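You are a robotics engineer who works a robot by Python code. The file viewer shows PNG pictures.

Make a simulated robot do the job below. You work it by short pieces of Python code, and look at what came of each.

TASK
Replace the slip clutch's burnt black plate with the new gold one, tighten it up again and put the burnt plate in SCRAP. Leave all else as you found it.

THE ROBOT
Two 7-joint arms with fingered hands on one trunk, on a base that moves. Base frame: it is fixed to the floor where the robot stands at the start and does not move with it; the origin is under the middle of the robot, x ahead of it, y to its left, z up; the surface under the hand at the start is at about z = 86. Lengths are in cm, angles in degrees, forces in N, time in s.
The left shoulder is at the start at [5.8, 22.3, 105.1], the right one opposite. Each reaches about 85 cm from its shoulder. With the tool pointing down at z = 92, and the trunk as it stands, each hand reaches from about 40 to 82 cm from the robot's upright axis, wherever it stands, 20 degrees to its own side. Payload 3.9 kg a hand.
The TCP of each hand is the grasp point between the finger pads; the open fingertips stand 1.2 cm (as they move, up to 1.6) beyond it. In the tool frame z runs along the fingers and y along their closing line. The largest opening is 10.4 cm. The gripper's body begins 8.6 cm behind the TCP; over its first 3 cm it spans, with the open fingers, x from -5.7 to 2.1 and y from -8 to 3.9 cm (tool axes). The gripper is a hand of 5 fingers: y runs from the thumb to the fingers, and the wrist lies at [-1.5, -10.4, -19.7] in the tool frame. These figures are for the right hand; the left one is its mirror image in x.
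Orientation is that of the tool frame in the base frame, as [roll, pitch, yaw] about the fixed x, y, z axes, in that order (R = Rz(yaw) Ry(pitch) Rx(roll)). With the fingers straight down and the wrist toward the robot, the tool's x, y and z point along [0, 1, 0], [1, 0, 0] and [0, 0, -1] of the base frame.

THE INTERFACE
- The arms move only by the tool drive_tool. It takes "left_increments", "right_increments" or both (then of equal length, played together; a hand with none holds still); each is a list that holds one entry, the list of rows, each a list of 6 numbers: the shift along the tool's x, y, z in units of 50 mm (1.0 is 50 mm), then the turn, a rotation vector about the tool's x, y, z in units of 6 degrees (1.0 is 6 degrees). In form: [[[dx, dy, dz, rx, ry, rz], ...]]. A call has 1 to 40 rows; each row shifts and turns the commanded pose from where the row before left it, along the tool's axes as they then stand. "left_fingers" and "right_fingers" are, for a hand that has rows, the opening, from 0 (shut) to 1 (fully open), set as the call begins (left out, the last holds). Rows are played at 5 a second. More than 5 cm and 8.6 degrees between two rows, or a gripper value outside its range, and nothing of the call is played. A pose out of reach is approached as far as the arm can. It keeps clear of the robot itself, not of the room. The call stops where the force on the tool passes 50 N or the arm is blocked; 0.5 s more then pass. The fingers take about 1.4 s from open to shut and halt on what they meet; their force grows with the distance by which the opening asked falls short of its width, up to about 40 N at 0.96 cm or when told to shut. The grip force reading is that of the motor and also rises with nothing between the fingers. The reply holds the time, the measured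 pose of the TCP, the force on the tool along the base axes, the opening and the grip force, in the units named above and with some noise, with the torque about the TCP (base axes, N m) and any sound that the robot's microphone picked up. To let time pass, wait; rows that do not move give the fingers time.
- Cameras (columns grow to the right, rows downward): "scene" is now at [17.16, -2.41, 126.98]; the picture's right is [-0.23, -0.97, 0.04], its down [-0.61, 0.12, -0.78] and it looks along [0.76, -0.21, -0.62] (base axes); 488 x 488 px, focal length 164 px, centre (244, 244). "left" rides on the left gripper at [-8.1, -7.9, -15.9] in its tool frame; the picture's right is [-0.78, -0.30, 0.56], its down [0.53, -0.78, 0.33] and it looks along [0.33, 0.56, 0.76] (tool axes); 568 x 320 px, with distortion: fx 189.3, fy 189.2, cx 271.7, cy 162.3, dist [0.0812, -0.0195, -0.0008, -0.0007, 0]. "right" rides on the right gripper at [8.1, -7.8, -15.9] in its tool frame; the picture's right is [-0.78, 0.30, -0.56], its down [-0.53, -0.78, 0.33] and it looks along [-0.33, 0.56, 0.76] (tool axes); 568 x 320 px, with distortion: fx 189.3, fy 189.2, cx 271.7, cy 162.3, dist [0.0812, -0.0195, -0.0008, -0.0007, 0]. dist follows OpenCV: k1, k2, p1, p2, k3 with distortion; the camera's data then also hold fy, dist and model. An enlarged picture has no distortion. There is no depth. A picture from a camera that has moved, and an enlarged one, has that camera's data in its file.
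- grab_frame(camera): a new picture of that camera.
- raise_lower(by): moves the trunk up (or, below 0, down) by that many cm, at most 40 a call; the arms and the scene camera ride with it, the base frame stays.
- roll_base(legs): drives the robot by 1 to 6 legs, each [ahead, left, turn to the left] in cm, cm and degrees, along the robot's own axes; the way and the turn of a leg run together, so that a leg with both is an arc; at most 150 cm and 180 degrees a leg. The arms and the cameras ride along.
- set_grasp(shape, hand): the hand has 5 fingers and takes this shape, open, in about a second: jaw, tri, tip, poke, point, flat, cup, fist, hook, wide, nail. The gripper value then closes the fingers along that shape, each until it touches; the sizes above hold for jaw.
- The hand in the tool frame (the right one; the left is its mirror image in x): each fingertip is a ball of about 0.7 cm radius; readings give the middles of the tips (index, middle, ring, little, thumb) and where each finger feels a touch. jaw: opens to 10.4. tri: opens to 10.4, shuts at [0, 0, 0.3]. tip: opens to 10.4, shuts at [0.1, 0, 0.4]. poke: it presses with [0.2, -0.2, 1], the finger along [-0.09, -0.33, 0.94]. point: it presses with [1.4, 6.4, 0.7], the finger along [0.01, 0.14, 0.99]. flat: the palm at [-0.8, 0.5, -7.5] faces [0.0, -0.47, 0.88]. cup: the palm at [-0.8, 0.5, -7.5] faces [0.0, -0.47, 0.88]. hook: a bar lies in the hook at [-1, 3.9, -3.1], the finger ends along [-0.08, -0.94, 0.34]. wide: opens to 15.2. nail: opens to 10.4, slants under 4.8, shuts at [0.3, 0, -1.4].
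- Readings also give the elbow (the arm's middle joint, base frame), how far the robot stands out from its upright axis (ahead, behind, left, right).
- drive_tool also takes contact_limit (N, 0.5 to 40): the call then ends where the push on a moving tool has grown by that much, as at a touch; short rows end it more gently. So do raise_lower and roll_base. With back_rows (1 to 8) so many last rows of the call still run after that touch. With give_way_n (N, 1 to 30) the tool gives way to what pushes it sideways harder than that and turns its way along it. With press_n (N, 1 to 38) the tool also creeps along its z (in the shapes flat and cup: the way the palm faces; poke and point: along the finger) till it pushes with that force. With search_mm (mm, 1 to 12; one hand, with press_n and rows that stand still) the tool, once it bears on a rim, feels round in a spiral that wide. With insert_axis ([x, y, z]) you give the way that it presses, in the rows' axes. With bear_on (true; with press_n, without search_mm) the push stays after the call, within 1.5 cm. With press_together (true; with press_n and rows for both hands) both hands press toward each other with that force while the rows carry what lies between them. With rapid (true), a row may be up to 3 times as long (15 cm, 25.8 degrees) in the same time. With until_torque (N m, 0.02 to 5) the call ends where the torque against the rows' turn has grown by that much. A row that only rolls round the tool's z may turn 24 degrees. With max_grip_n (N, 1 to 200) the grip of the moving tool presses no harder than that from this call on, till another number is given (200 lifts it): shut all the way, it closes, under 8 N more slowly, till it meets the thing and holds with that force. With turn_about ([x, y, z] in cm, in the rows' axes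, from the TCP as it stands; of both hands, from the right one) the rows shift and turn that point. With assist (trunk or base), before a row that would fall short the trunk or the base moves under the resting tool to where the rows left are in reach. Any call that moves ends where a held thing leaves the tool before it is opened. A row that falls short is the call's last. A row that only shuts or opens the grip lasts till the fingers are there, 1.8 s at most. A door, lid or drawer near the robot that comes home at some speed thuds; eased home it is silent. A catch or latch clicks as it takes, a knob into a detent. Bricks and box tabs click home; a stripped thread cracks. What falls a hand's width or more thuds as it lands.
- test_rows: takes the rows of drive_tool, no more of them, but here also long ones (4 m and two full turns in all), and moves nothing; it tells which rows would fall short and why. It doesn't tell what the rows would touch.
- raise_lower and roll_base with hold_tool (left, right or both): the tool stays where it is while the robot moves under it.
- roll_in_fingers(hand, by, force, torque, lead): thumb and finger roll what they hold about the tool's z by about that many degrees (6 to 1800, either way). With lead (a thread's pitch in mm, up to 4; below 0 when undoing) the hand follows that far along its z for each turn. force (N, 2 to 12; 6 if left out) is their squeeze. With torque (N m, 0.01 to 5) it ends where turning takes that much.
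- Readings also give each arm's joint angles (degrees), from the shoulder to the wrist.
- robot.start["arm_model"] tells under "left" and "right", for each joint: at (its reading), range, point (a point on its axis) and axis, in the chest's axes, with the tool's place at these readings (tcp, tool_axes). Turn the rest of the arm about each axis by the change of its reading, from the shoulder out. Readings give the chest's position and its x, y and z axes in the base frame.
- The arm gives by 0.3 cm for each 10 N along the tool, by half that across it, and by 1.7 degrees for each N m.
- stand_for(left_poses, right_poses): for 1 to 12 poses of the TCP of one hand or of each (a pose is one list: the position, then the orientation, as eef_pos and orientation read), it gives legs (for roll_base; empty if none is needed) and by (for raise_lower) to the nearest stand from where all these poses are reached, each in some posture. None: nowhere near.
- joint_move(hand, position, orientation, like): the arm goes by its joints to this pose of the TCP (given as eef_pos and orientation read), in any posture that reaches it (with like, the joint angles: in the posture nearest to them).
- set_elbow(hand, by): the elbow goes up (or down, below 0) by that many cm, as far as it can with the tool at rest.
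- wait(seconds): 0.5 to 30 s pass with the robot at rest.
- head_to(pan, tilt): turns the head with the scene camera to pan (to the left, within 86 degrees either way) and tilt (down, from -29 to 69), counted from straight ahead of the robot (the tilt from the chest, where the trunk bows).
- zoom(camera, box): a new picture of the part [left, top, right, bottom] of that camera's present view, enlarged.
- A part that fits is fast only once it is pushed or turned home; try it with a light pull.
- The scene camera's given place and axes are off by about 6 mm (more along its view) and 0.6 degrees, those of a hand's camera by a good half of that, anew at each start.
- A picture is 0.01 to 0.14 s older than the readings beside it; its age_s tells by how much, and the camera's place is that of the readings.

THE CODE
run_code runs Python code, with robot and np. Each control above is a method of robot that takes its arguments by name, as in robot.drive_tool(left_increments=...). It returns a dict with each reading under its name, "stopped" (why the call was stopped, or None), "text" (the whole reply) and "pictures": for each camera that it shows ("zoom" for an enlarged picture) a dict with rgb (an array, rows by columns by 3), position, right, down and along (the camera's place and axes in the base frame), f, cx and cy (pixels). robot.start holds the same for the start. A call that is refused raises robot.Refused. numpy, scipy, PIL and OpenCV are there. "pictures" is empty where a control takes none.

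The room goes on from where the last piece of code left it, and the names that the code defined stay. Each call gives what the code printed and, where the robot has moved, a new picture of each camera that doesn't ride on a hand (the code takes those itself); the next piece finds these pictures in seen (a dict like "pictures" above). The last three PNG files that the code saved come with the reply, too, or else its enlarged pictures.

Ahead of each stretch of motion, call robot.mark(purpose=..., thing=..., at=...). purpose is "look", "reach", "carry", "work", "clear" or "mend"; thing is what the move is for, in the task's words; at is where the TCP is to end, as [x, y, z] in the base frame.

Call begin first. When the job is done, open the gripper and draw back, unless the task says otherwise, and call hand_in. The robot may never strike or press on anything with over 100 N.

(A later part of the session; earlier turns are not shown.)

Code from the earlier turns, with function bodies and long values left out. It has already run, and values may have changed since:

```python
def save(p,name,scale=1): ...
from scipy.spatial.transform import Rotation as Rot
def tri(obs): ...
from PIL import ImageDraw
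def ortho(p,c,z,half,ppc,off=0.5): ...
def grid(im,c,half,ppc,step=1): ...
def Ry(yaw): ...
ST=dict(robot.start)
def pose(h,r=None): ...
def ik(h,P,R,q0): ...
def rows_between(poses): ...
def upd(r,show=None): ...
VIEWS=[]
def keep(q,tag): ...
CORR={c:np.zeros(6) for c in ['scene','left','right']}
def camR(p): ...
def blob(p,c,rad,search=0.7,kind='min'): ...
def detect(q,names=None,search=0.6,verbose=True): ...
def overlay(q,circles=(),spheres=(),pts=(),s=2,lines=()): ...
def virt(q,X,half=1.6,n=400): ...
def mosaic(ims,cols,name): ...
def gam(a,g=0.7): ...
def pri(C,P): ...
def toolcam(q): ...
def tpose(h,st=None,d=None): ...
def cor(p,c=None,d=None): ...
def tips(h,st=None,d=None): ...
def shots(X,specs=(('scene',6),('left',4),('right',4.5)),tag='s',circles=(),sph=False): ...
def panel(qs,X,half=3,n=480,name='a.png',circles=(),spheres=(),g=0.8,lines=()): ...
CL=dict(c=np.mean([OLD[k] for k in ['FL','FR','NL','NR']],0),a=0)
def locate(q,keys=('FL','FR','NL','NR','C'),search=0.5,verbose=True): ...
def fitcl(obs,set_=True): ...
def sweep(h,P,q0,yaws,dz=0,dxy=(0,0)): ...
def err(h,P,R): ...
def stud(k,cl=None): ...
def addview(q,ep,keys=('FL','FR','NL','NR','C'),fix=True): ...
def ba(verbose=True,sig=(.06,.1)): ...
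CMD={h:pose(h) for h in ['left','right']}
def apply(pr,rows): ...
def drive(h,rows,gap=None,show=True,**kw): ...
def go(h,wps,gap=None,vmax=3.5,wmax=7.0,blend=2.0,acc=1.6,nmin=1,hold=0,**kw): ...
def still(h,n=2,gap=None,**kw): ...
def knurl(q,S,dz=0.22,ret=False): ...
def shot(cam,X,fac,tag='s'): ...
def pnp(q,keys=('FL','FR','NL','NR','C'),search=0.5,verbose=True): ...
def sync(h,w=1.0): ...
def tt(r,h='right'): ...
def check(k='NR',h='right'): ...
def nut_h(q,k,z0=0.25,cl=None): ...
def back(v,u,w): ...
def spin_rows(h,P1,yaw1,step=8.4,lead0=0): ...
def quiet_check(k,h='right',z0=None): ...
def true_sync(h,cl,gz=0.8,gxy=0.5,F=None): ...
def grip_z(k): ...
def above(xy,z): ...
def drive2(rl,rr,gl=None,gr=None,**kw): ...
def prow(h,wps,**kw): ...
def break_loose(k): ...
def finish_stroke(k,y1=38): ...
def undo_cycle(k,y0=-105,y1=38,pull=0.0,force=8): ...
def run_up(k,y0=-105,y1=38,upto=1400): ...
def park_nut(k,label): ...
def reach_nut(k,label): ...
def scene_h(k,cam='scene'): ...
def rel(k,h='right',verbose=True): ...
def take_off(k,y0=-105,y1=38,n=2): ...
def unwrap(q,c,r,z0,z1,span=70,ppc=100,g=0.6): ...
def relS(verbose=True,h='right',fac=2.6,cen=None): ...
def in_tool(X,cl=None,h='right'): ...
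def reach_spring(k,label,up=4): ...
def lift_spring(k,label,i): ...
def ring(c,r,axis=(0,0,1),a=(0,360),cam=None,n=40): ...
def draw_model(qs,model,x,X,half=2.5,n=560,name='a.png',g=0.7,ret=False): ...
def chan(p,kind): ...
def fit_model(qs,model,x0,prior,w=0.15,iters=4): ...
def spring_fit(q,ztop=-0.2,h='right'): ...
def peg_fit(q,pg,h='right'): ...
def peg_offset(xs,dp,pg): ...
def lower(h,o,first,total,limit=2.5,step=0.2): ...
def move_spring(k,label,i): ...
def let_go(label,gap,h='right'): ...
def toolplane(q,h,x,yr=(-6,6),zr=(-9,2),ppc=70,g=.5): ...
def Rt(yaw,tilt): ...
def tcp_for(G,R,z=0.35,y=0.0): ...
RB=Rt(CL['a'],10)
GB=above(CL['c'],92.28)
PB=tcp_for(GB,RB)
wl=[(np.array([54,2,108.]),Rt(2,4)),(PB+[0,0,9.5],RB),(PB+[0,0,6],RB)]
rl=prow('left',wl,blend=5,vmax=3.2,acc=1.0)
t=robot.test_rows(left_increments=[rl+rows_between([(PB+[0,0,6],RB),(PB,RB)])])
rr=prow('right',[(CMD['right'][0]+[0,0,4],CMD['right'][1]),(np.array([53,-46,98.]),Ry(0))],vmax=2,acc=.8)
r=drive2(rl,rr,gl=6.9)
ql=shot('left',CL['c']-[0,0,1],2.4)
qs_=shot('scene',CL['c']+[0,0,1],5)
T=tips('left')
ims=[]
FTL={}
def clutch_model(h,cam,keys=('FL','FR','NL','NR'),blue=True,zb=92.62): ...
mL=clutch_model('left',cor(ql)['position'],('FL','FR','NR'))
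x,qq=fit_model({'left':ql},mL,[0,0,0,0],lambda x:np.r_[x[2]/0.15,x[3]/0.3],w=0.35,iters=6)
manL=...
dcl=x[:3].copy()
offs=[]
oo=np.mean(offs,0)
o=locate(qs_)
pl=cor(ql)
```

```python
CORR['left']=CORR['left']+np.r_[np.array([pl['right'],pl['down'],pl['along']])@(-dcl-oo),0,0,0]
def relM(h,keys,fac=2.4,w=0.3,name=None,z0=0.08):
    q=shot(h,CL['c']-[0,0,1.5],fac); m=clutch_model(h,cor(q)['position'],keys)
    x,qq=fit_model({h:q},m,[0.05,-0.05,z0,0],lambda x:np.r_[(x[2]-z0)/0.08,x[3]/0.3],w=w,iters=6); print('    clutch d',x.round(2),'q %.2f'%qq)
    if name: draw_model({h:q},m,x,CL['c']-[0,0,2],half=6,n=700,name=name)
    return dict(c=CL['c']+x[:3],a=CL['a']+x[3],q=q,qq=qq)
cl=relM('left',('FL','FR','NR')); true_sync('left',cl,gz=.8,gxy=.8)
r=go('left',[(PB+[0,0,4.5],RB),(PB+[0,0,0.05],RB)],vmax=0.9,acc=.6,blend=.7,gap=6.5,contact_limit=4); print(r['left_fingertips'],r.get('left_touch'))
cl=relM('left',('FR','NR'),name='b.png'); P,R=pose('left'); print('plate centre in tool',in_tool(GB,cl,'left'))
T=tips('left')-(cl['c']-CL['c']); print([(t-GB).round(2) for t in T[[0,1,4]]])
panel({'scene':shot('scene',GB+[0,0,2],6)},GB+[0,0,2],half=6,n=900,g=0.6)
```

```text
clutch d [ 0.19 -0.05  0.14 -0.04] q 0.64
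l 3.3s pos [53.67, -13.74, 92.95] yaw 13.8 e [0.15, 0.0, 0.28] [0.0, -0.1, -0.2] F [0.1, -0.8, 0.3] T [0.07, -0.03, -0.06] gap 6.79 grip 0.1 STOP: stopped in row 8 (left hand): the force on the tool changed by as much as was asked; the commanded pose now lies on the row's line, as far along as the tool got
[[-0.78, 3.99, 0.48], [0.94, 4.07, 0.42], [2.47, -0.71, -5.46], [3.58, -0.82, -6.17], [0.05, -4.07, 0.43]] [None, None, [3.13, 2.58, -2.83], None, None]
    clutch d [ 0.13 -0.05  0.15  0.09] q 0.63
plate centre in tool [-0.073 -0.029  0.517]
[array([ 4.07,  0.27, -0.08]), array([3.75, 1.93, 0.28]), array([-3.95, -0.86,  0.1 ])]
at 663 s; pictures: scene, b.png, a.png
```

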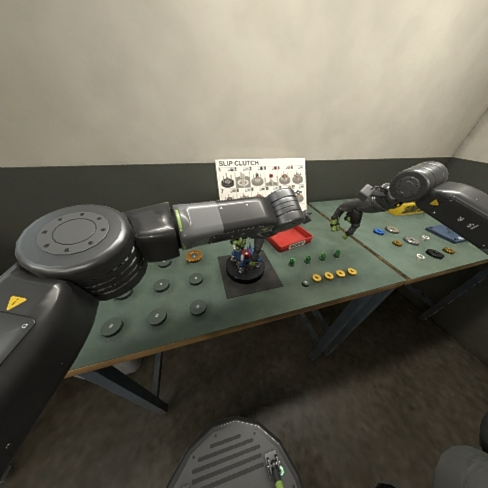

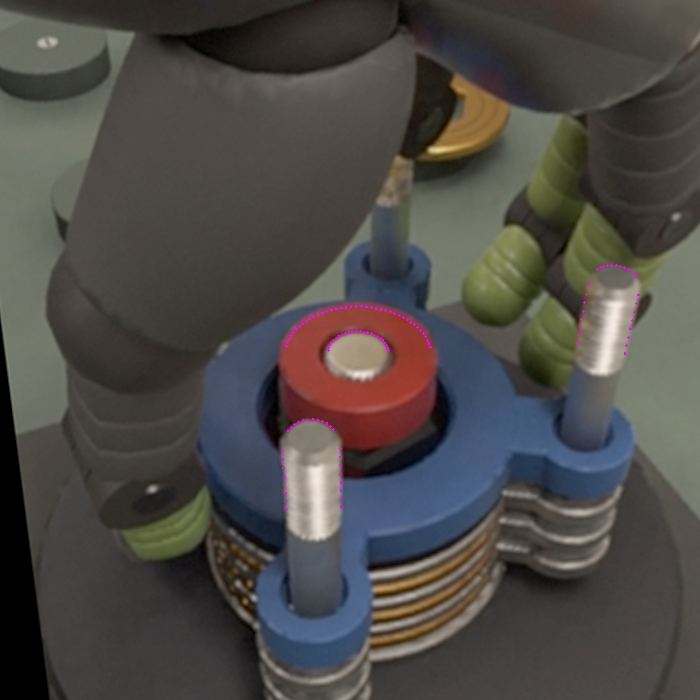

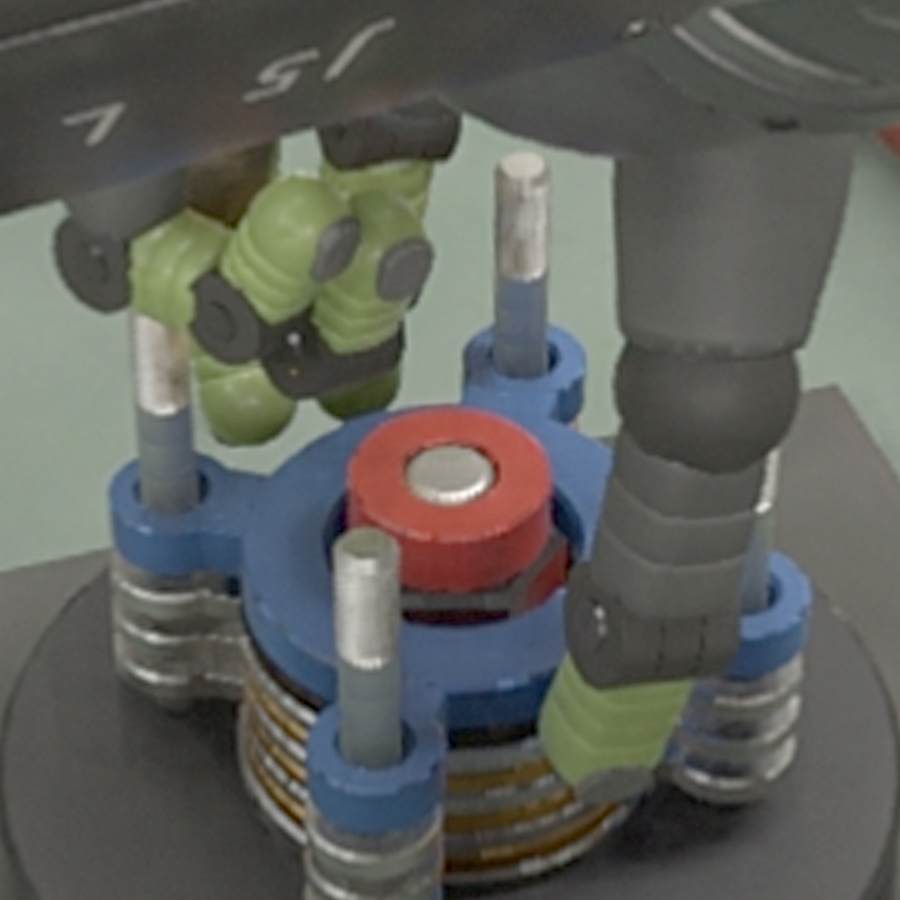

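```python
P,R=CMD['left']
r=drive('left',rows_between([(P,R),(P+[-0.03,-0.08,0.03],R)])+[[0.]*6]*4,gap=0,max_grip_n=10); print(r['left_fingertips'],r.get('left_touch'))
panel({'scene':shot('scene',GB+[0,0,2],6),'left':shot('left',GB+[0,0,1],2.4)},GB+[0,0,1],half=5.5,n=700,g=0.6)
```

```text
l 2.4s pos [53.64, -13.84, 93.0] yaw 13.7 e [0.0, -0.02, 0.02] [-0.0, 0.1, -0.1] F [1.42, 1.2, -0.15] T [0.02, -0.01, 0.0] gap 5.0 grip 10.2 
[[-0.9, 3.14, 0.38], [0.85, 3.07, 0.29], [2.43, -0.53, -6.41], [3.73, -0.76, -7.0], [0.07, -3.44, 0.34]] [[-0.67, 2.73, 0.44], [0.7, 2.62, 0.39], None, None, [-0.01, -3.0, 0.32]]
at 665 s; pictures: scene, a.png
```

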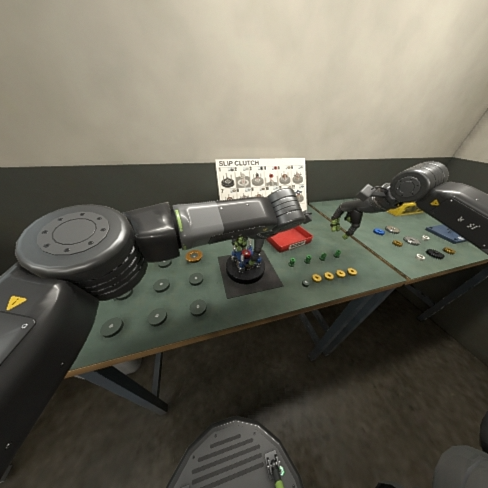

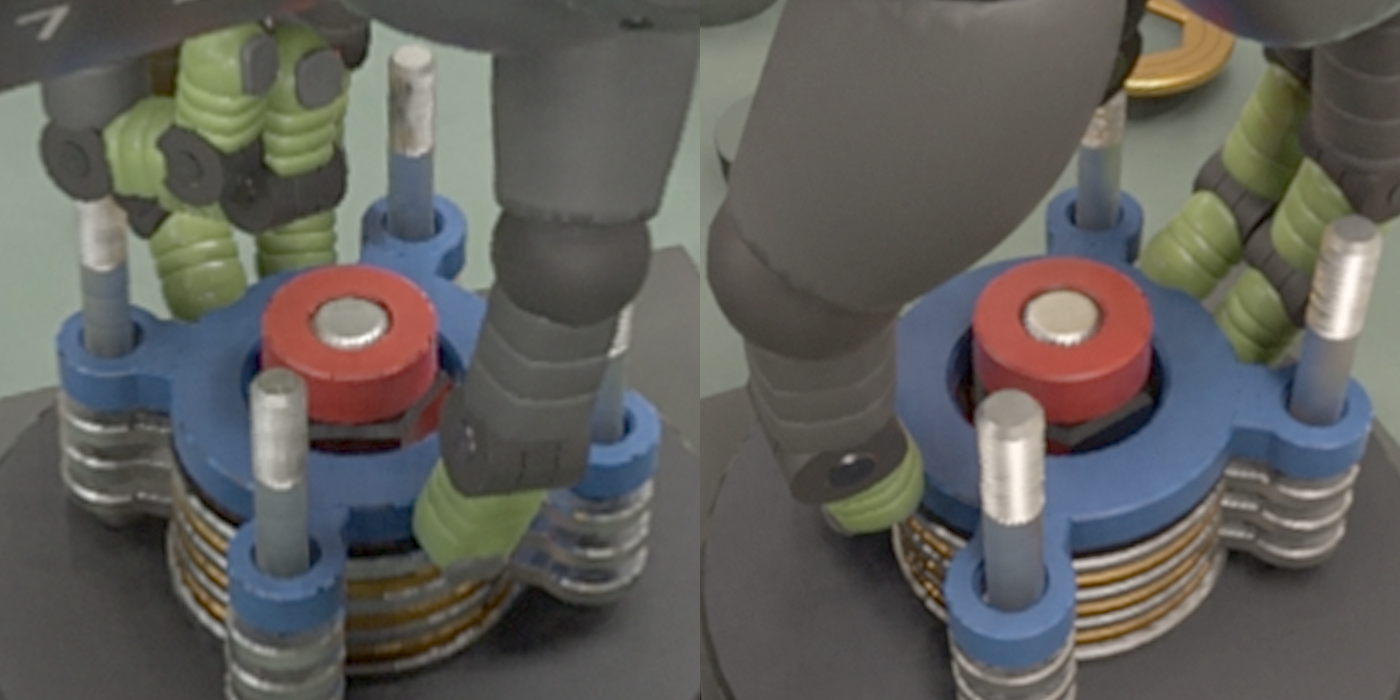

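```python
robot.mark(purpose='carry',thing='blue pressure plate',at=[50,26,102])
P,R=CMD['left']; PBG=(pose('left')[0]-(cl['c']-CL['c']),R)
r=go('left',[(P+[0.06,0.06,0.8],R),(P+[0.06,0.06,5.2],R)],vmax=0.6,acc=.3,blend=.3,contact_limit=5); print(r['left_fingertips'],r.get('left_touch'))
QB={'scene':shot('scene',GB+[0,0,3],6),'left':shot('left',GB+[0,0,3],2.2)}; panel(QB,GB+[0,0,3],half=6,n=750,g=0.6)
```

```text
l 2.8s pos [53.69, -13.9, 98.09] yaw 13.7 e [-0.01, -0.14, -0.09] [-0.0, 0.1, -0.1] F [0.2, 0.2, -2.7] T [0.01, -0.04, 0.03] gap 4.96 grip 9.2 
[[-0.9, 3.14, 0.38], [0.91, 3.04, 0.38], [2.48, -0.46, -6.57], [3.67, -0.61, -7.15], [-0.08, -3.62, 0.29]] [[-0.78, 2.56, 0.42], [0.74, 2.6, 0.45], None, None, [-0.13, -3.03, 0.35]]
at 668 s; pictures: scene, a.png
```

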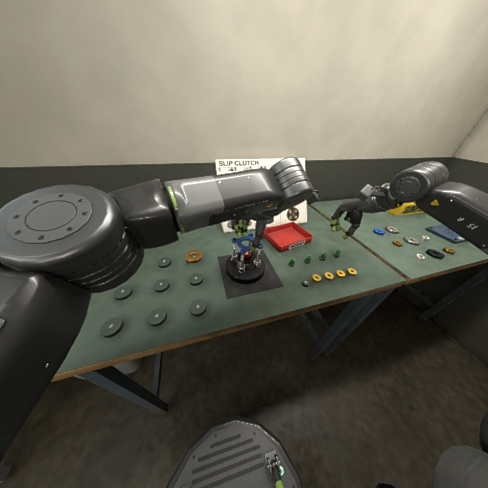

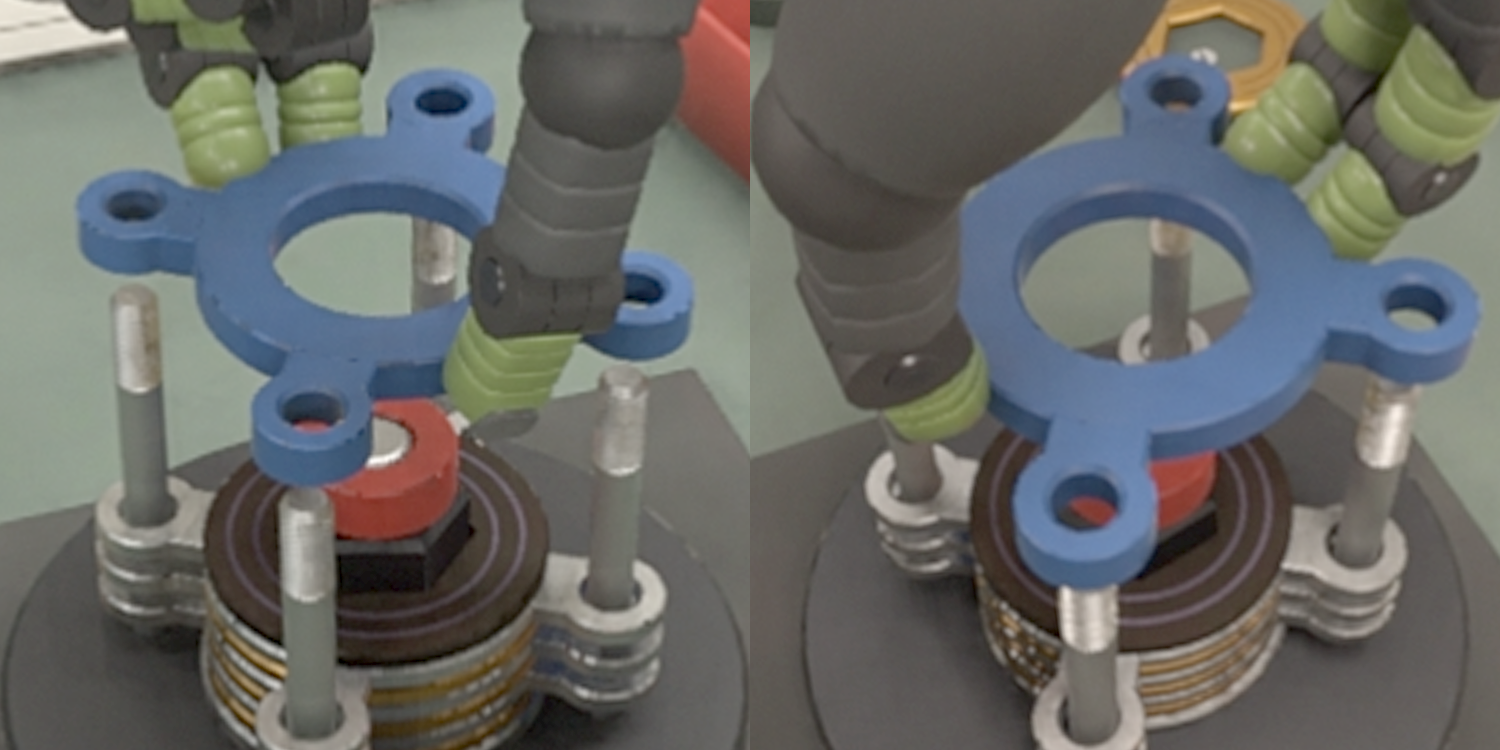

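```python
GOLD=np.array([62.3,2.9,87.6])
qg={'scene':shot('scene',GOLD,6),'left':shot('left',GOLD,5)}
def hexpts(c,rc,a,n=8,sides=range(6),t=(0.15,0.85)):
    out=[]
    for i in sides:
        v0=np.radians(a+60*i); v1=np.radians(a+60*i+60); A=c+rc*np.array([np.cos(v0),np.sin(v0),0]); B=c+rc*np.array([np.cos(v1),np.sin(v1),0]); m=(v0+v1)/2
        out.append((A+np.linspace(*t,n)[:,None]*(B-A),np.tile([np.cos(m),np.sin(m),0],(n,1))))
    return out
ims=[]
for q,c,z,half in [(QB['scene'],CL['c'],91.88,3.2),(QB['left'],CL['c']+[0.13,-0.05,0],92.03,3.2),(qg['scene'],GOLD,87.6,3.2),(VIEWS[[i for i,v in enumerate(VIEWS) if v['cam']=='right' and 'gs' in v.get('obs',{})][-1]],GOLD,87.6,3.2)]:
    ims.append(grid(gam(ortho(cor(q),c,z,half,90),.5),c,half,90))
mosaic(ims,2,'a.png')
def reach_test(h,P,R):
    t=robot.test_rows(**{h+'_increments':[rows_between([CMD[h],(CMD[h][0]*.5+np.array(P)*.5+[0,0,8],Rot.from_matrix([CMD[h][1],R]).mean().as_matrix()),(np.array(P),R)])]})
    q,e=ik(h,np.array(P),R,np.array(ST[h+'_joint angles'])); return t['text'].split('\n')[0][:170],q.round(),round(e,2)
for yaw in (-45,-20,0,14):
    print(yaw,reach_test('right',[62.3,2.9,87.8],Rt(yaw,-23)))
for yaw in (14,-76): print(yaw,reach_test('right',[53.5,-13.7,92.3],Rt(yaw,-23)))
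print(reach_test('right',[66,-35,88],Rt(0,-23)))
```

```text
-45 ('right hand would fall short: row 1, 2 (row 1: the arm would meet the other arm; short by 6.9 cm and 7.0 degrees; no clear posture reaches the last pose from here; it does', array([ 101.,  -23.,  -90.,   24., -128.,  108., -103.]), np.float64(2.4))
-20 ('right hand would fall short: row 1, 2 (row 1: the arm would meet the other arm; short by 6.2 cm and 4.0 degrees; another posture of the arm reaches the last pose; with as', array([ 110.,  -17., -111.,   42., -107.,   93., -110.]), np.float64(0.0))
0 ('right hand would fall short: row 1, 2 (row 1: the arm would meet the other arm; short by 5.2 cm and 2.0 degrees; another posture of the arm reaches the last pose; with as', array([ 112.,   -6., -108.,   62., -113.,   84., -116.]), np.float64(0.0))
14 ('right hand would fall short: row 1, 2 (row 1: the arm would meet the other arm; short by 4.3 cm and 2.0 degrees; another posture of the arm reaches the last pose; with as', array([ 112.,   -0., -106.,   71., -117.,   76., -124.]), np.float64(0.0))
14 ('right hand would fall short: row 2 (row 2: the arm would meet the other arm; short by 16.1 cm and 11.0 degrees; the last pose is in reach with the trunk moved by 5.0 cm; ', array([ 119.,   33., -103.,  112., -118.,   84., -121.]), np.float64(0.0))
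-76 ('right hand would fall short: row 2 (row 2: the arm would meet the other arm; short by 19.1 cm and 39.0 degrees; the last pose is in reach with the trunk moved by 15.0 cm;', array([ 122.,    5., -120.,   64.,  -77.,  115.,  -65.]), np.float64(0.0))
('every row is in reach', array([ 112.,   45., -108.,   82., -121.,   66., -142.]), np.float64(0.0))
at 668 s; pictures: scene, a.png
```

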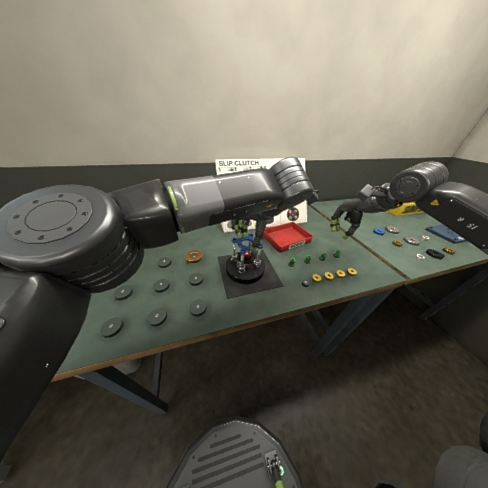

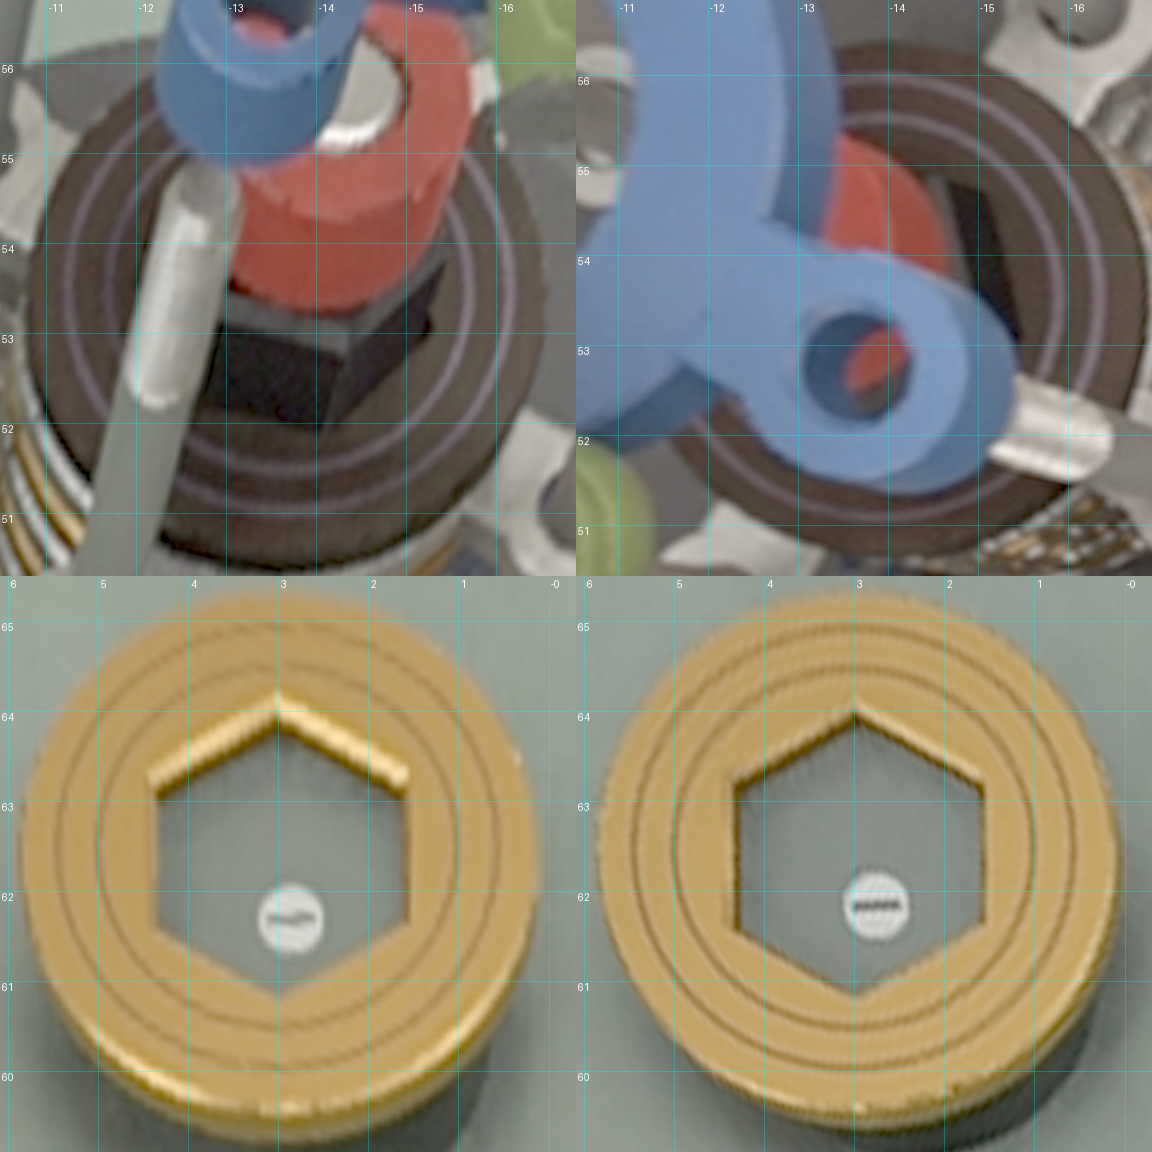

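```python
RK=Rt(CL['a'],-23); GK=above(CL['c'],92.02); PK=tcp_for(GK,RK,z=0.33)
P,R=CMD['left']; WAIT=np.array([47,32,106.])
rl=prow('left',[(P+[0,0,3],R),(np.array([51,8,105.]),R),(WAIT,R)],blend=4,vmax=3.2,acc=0.8)
rr=[[0.]*6]*6+prow('right',[(PK+[0,-9,11],Rt(9,-15)),(PK+[0,0,9],RK),(PK+[0,0,6],RK)],blend=4,vmax=3,acc=0.9)
n=max(len(rl),len(rr)); print(len(rl),len(rr),robot.test_rows(left_increments=[rl+[[0.]*6]*(n-len(rl))],right_increments=[rr+[[0.]*6]*(n-len(rr))])['text'][:200])
robot.mark(purpose='reach',thing='burnt black plate',at=[float(x) for x in PK])
r=upd(robot.set_grasp(shape='tip',hand='right'))
r=drive2(rl,rr,gr=6.7); print(r['left_fingertips'],r.get('left_touch'),r['left_grasp_force']); print(r['right_fingertips'],r['right_joint angles'])
cl=relM('right',('FL','NL','NR'),name='a.png')
save(shot('left',pose('left')[0],1.8),'b.png',1.5)
```

```text
20 22 every row is in reach
left fingertips at the last pose, as now bent (base frame): [[49.9, 31.9, 105.4], [49.4, 33.6, 105.7], [45.9, 33.1, 112.8], [45.5, 34.1, 113.6], [43.2, 31.0, 105.6]]
right finger
l pos [ 46.64  31.94 106.  ] yaw 14.2 e [-0.36 -0.06  0.  ] F [-0.3, -0.4, -2.5] gap 4.93 
r pos [ 53.78 -13.72  98.25] yaw 13.6 e [ 0.31 -0.16 -0.07] F [0.0, 0.3, 0.1] gap 6.66 
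[[-0.9, 3.14, 0.38], [0.91, 3.04, 0.38], [2.54, -0.35, -6.48], [3.67, -0.61, -7.15], [-0.02, -3.61, 0.37]] [[-0.71, 2.58, 0.38], [0.69, 2.64, 0.42], None, None, [0.0, -2.93, 0.3]] 10.2
[[-0.02, 3.98, 0.44], [-0.78, -0.44, -4.64], [-2.48, -0.72, -5.55], [-3.64, -0.85, -6.14], [0.01, -4.17, 0.25]] [126.8, 32.8, -102.4, 108.6, -110.2, 84.3, -124.9]
    clutch d [-0.12 -0.03  0.18  0.11] q 0.43
at 674 s; pictures: scene, a.png, b.png
```

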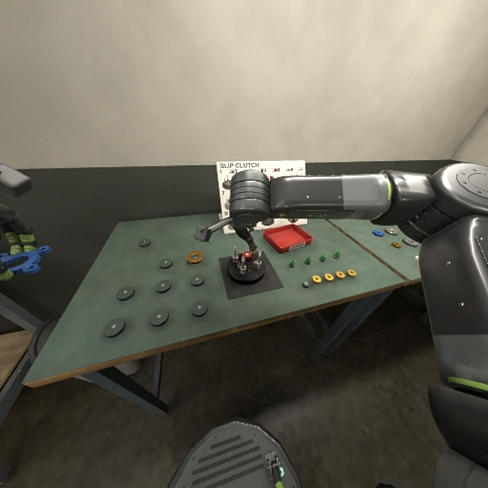

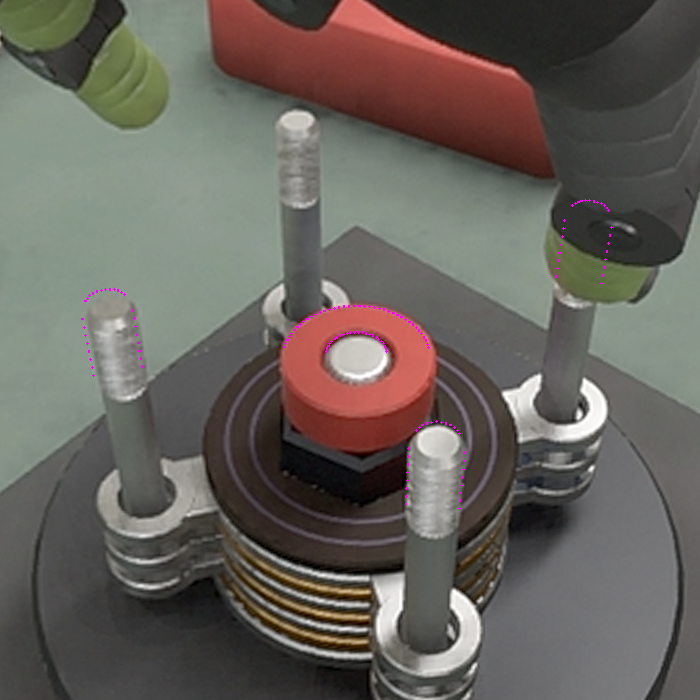

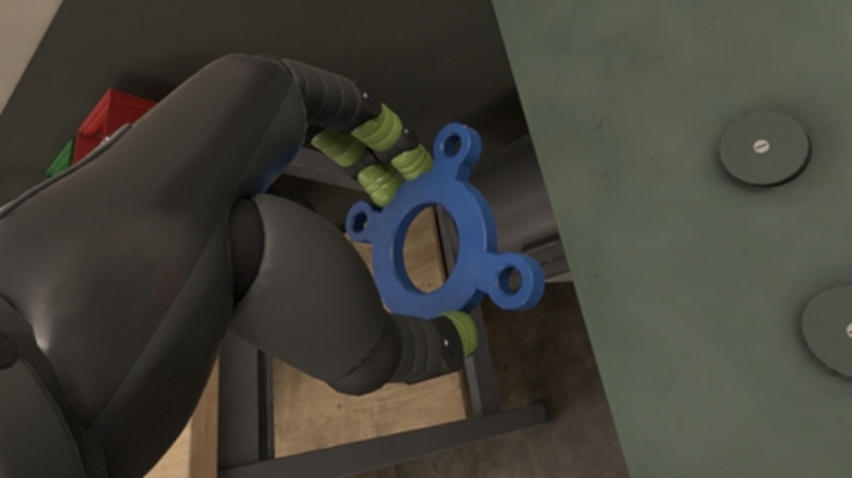

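```python
QLB0=shot('left',pose('left')[0],2.2)
def clutch_model(h,cam,keys=('FL','FR','NL','NR'),black=None):
    def model(x):
        cl=dict(c=CL['c']+x[:3],a=CL['a']+x[3]); m=[]
        m.append((h,)+ring(above(cl['c'],93.85+x[2]),1.27,(0,0,1),(100,260),cam,40)+('red',-1))
        m.append((h,)+ring(stud('C',cl)-[0,0,.03],0.50,(0,0,1),(95,265),cam,24)+('min',-1))
        for k in keys:
            m.append((h,)+ring(stud(k,cl)-[0,0,.03],0.32,(0,0,1),(115,245),cam,12)+('gray',0))
            S=stud(k,cl); d=(cam-S)*[1,1,0]; d/=np.linalg.norm(d); e=np.cross([0,0,1],d)
            for sg in (1,-1): m.append((h,S+sg*.385*e-np.linspace(.25,1.5,8)[:,None]*[0,0,1.],np.tile(sg*e,(8,1)),'gray',0))
        return m
    return model
cl=relM('right',('FL','NL','FR'),name='a.png')
o=relS(fac=2.4); true_sync('right',cl,gz=.7,gxy=.8)
r=go('right',[(PK+[0,0,4.5],RK),(PK+[0,0,0.8],RK)],vmax=0.9,acc=.6,blend=.7,contact_limit=3); print(r['right_fingertips'],r.get('right_touch'))
cl=relM('right',('FL','NL'),name='b.png'); T=tips('right')-(cl['c']-CL['c']); print([(t-GK).round(2) for t in T[[0,4]]])
qs={'scene':shot('scene',GK+[0,0,1],6)}
panel(qs,GK+[0,0,1.5],half=5.5,n=900,g=0.6,name='c.png',spheres=[(T[0],.66),(T[4],.8)],circles=[(above(GK,91.87),2.9)])
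```

```text
clutch d [-0.09 -0.12  0.06  0.01] q 0.59
    seen ['FL', 'FR', 'NL', 'C'] d [-0.11 -0.1   0.03] res 26.1
r 2.6s pos [53.47, -13.74, 93.33] yaw 13.6 e [-0.0, -0.18, 0.21] [0.1, -0.3, -0.3] F [1.1, 0.6, 0.5] T [-0.02, -0.02, -0.02] gap 6.66 grip 0.1 
[[-0.02, 3.98, 0.44], [-0.78, -0.44, -4.64], [-2.48, -0.72, -5.55], [-3.64, -0.85, -6.14], [0.01, -4.17, 0.25]] None
    clutch d [ 0.04 -0.12  0.14  0.08] q 0.74
[array([3.84, 0.82, 0.79]), array([-4.11, -1.  ,  0.92])]
at 677 s; pictures: scene, a.png, b.png, c.png
```

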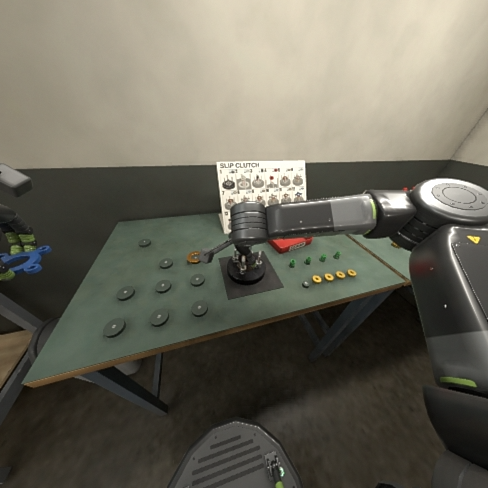

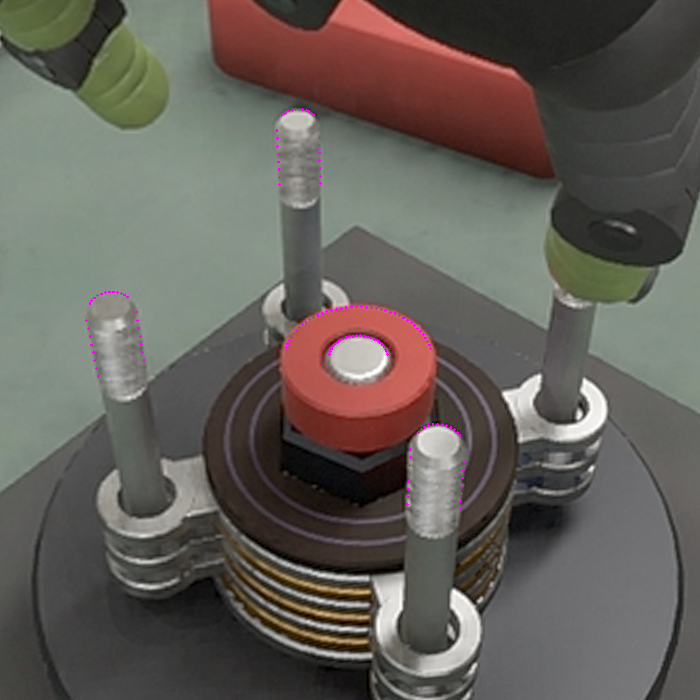

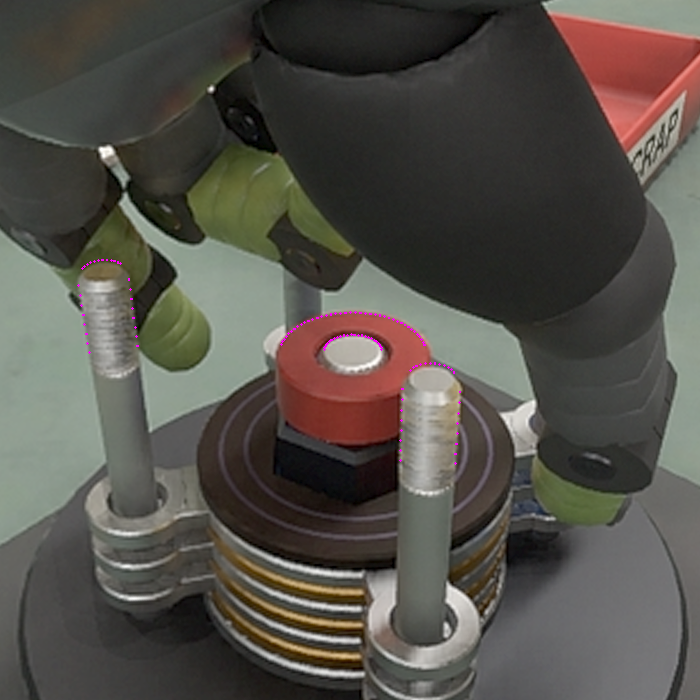

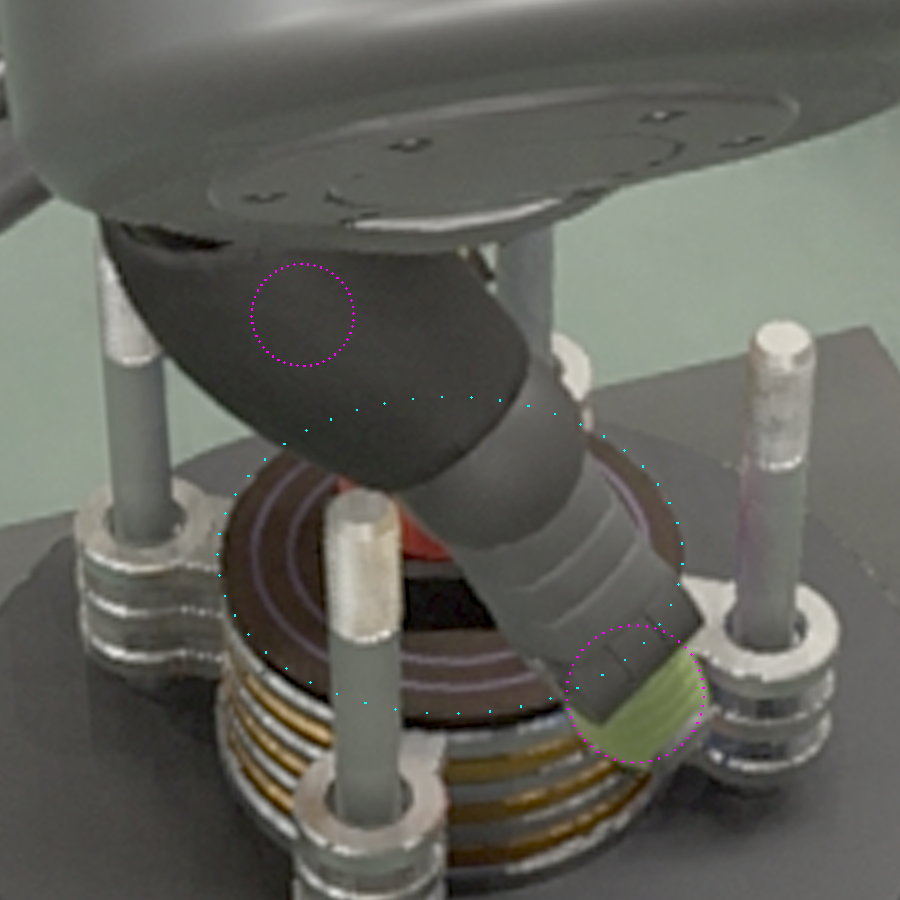

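```python
q=cl['q']; d=cl['c']-CL['c']; cam=cor(q)['position']
def rings_model(h,cam,c0,radii=(2.02,2.45),a=(-100,60),kind='gray'):
    def model(x):
        c=c0+x[:3]; m=[]
        for rr_ in radii:
            m.append((h,)+ring(c,rr_-.035,(0,0,1),a,cam,40)+(kind,1)); m.append((h,)+ring(c,rr_+.035,(0,0,1),a,cam,40)+(kind,-1))
        return m
    return model
mk=rings_model('right',cam,above(CL['c'],91.87)+d,a=(-130,10))
x,qq=fit_model({'right':q},mk,[0,0,0],lambda x:x[:2]/0.02,w=0.2); print('black top dz',x,qq)
va=virt(qs['scene'],GK+[0,0,1.5],5.5,900); vb=dict(virt(q,CL['c']-[0,0,2],6,700)); vb['position']=vb['position']-d
X,e=tri([(va,2*497,2*461),(vb,2*603,2*252)]); print('thumb MCP',X,e,'to NL stud axis',np.linalg.norm((X-stud('NL'))[:2]),X-stud('NL'))
I=unwrap(dict(q,st=q['st']),CL['c']+d,2.9,89.5+d[2],92.6+d[2],span=88,ppc=130,g=.5); I.save('a.png'); print(d)
```

```text
black top dz [-0.029 -0.035 -0.048] 0.95
thumb MCP [ 48.298 -12.597  98.18 ] [0.091 0.091] to NL stud axis 2.0261421024853106 [-1.773 -0.982  2.07 ]
[ 0.044 -0.12   0.14 ]
at 677 s; pictures: a.png
```

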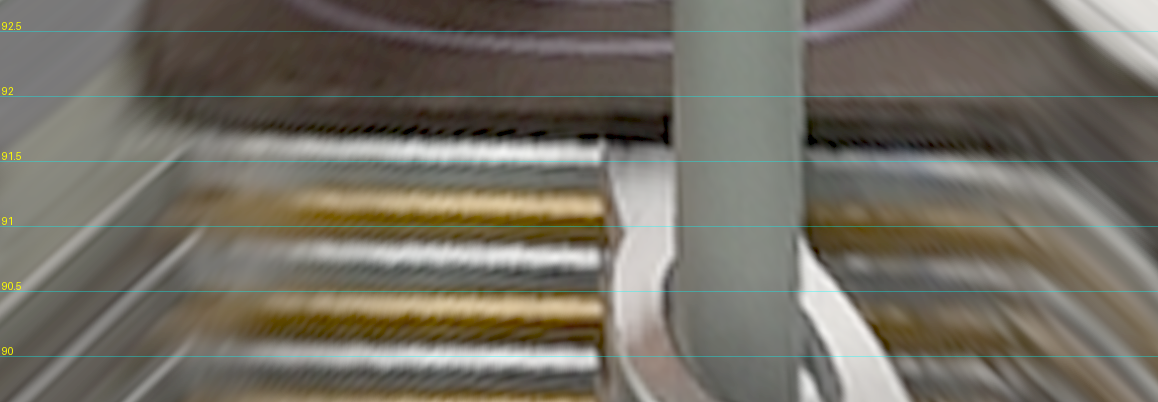

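```python
P,R=CMD['right']
r=go('right',[(P+[0.05,0.07,-0.98],R)],vmax=0.35,acc=.3,contact_limit=3); print(r['right_fingertips'],r.get('right_touch'))
cl=relM('right',('FL','NL'),name='b.png',z0=0.12); T=tips('right')-(cl['c']-CL['c']); print([t.round(2) for t in T[[0,4]]],(T[0]+T[4])/2-CL['c'])
```

```text
r 1.1s pos [53.44, -13.77, 92.29] yaw 13.5 e [-0.08, -0.28, 0.15] [0.1, -0.3, -0.4] F [0.5, -0.4, 0.0] T [0.0, 0.03, -0.03] gap 6.66 grip 0.0 
[[-0.02, 3.98, 0.44], [-0.88, -0.42, -4.65], [-2.48, -0.72, -5.55], [-3.64, -0.85, -6.14], [0.01, -4.17, 0.25]] None
    clutch d [ 0.06 -0.16  0.05  0.04] q 0.63
[array([ 57.29, -12.87,  91.86]), array([ 49.35, -14.67,  91.98])] [-0.183 -0.088 -4.19 ]
at 678 s; pictures: scene, b.png
```

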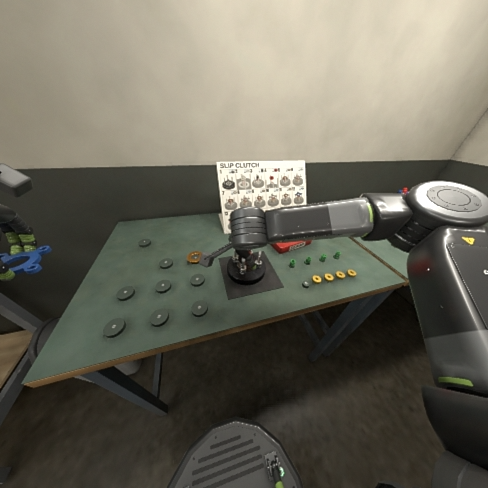

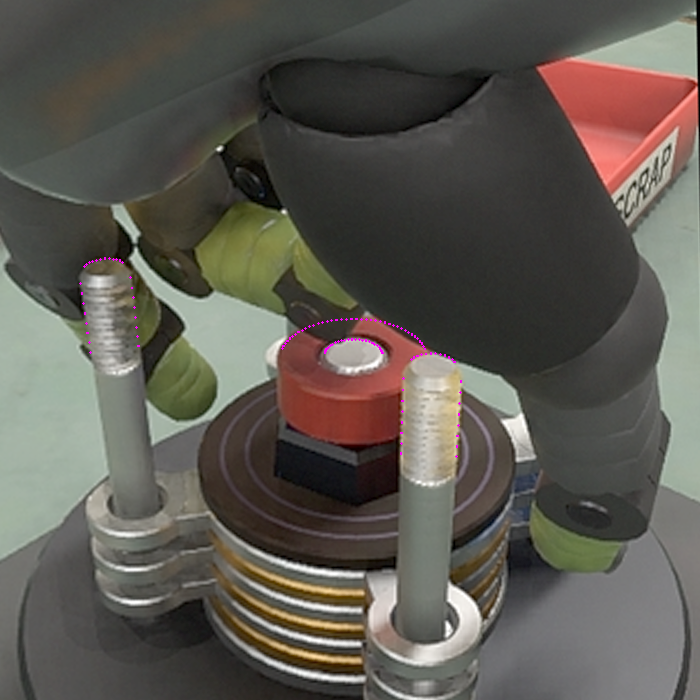

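```python
P,R=CMD['right']
r=drive('right',rows_between([(P,R),(P+[0.11,0.06,0],R)])+[[0.]*6]*4,gap=0,max_grip_n=6); tt(r)
Pp,Rr=pose('right'); print([ (Pp+Rr@np.array(t)-(cl['c']-CL['c'])).round(2) for t in r['right_touch'] if t])
if r['right_grasp_force']<4: r=still('right',3); tt(r)
robot.mark(purpose='carry',thing='burnt black plate',at=[66,-35,88])
P,R=CMD['right']
r=go('right',[(P+[0,0,1.2],R)],vmax=0.3,acc=.2,contact_limit=4); tt(r)
cl=relM('right',('FL','NL'),name='b.png',z0=0.1)
```

```text
r 1.5s pos [53.48, -13.5, 92.32] yaw 13.5 e [-0.15, -0.07, 0.18] [0.1, -0.3, -0.4] F [0.55, 0.3, 0.25] T [0.02, 0.03, -0.04] gap 5.24 grip 5.7 
    tips [[-0.07, 3.22, 0.41], [-0.8, -0.42, -5.26], [-0.12, -3.59, 0.33]] touch [[0.01, 2.73, 0.57], [0.03, -3.01, 0.34]]
[array([ 56.13, -12.91,  91.75]), array([ 50.52, -14.15,  91.93])]
r 1.8s pos [53.5, -13.45, 93.38] yaw 13.5 e [-0.13, -0.02, 0.04] [0.1, -0.3, -0.4] F [0.2, 0.0, -0.4] T [-0.01, 0.04, 0.01] gap 3.18 grip 5.1 STOP: stopped in row 6 (right hand): the held thing left the tool; the commanded pose is now the measured one
    tips [[0.06, 1.99, 0.25], [-0.82, -0.43, -4.77], [-0.01, -2.17, 0.31]] touch [[0.07, 1.59, 0.69], [0.04, -1.69, 0.67]]
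    clutch d [-0.02 -0.06  0.15  0.01] q 0.71
at 681 s; pictures: scene, b.png
```

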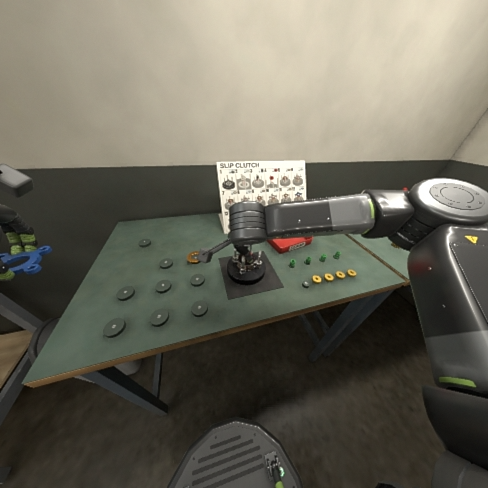

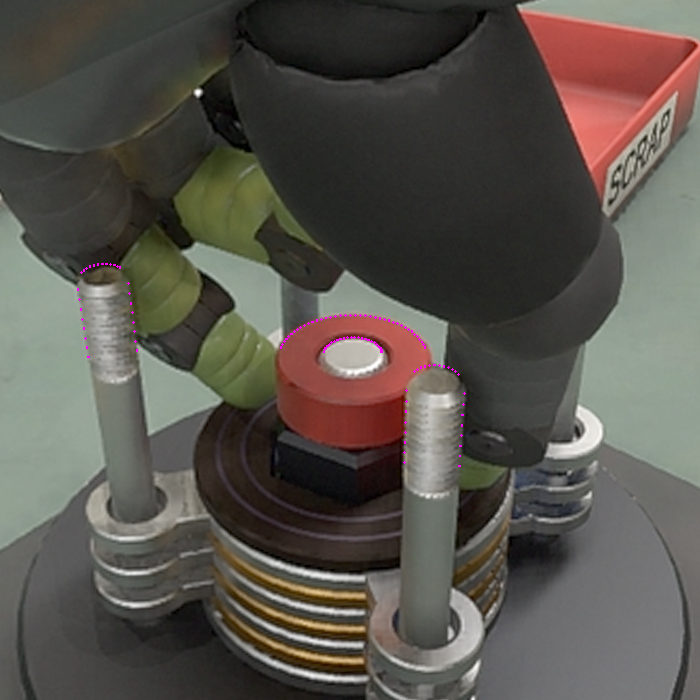

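```python
robot.mark(purpose='mend',thing='burnt black plate',at=[float(x) for x in PK-[0,0,.3]])
r=drive('right',[[0.]*6],gap=6.5); tt(r)
cl=relM('right',('FL','NL'),z0=0.1)
def tipmid(cl):
    T=tips('right')-(cl['c']-CL['c']); m=(T[0]+T[4])/2+0.07*pose('right')[1][:,1]; print('    tips',T[0].round(2),T[4].round(2),'mid off',(m-above(CL['c'],0)).round(2)); return m
m=tipmid(cl); P,R=CMD['right']; dlt=above(CL['c'],91.72)-m
r=go('right',[(P+dlt,R)],vmax=0.45,acc=.3,contact_limit=3); print(r['right_fingertips'],r.get('right_touch'))
cl=relM('right',('FL','NL'),name='b.png',z0=0.1); m=tipmid(cl); T=tips('right')-(cl['c']-CL['c'])
q=cl['q']; d=cl['c']-CL['c']; mk=rings_model('right',cor(q)['position'],above(CL['c'],91.85)+d,a=(-130,10))
x,qq=fit_model({'right':q},mk,[0,0,0],lambda x:x[:2]/0.03,w=0.2); print('black top dz',x,qq)
panel({'scene':shot('scene',GK+[0,0,1],6)},GK+[-2,0,0],half=4.5,n=900,g=0.6,name='c.png',spheres=[(T[4],.8)],circles=[(above(GK,91.85),2.82)])
```

```text
r 1.1s pos [53.52, -13.45, 93.38] yaw 13.5 e [0.02, 0.0, 0.0] [0.0, 0.0, 0.0] F [-0.22, 0.19, 0.31] T [0.01, 0.03, -0.02] gap 6.57 grip 0.1 
    tips [[-0.02, 3.83, 0.36], [-0.88, -0.42, -4.69], [0.06, -4.08, 0.27]] touch []
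    clutch d [-0.03 -0.06  0.14  0.04] q 0.69
    tips [ 57.31 -12.65  92.94] [ 49.6  -14.39  92.95] mid off [ 0.02  0.18 92.95]
r 1.3s pos [53.45, -13.51, 92.18] yaw 13.5 e [-0.03, 0.12, 0.03] [0.0, 0.0, 0.0] F [-0.2, 0.0, 0.4] T [0.02, -0.02, 0.0] gap 6.58 grip 0.1 
[[-0.02, 3.83, 0.36], [-0.88, -0.42, -4.69], [-2.54, -0.73, -5.46], [-3.62, -0.95, -6.28], [0.06, -4.08, 0.27]] None
    clutch d [-0.11 -0.    0.1   0.  ] q 0.55
    tips [ 57.33 -12.77  91.77] [ 49.61 -14.51  91.79] mid off [ 0.03  0.06 91.78]
black top dz [-0.008 -0.007  0.081] 1.0
at 684 s; pictures: scene, b.png, c.png
```

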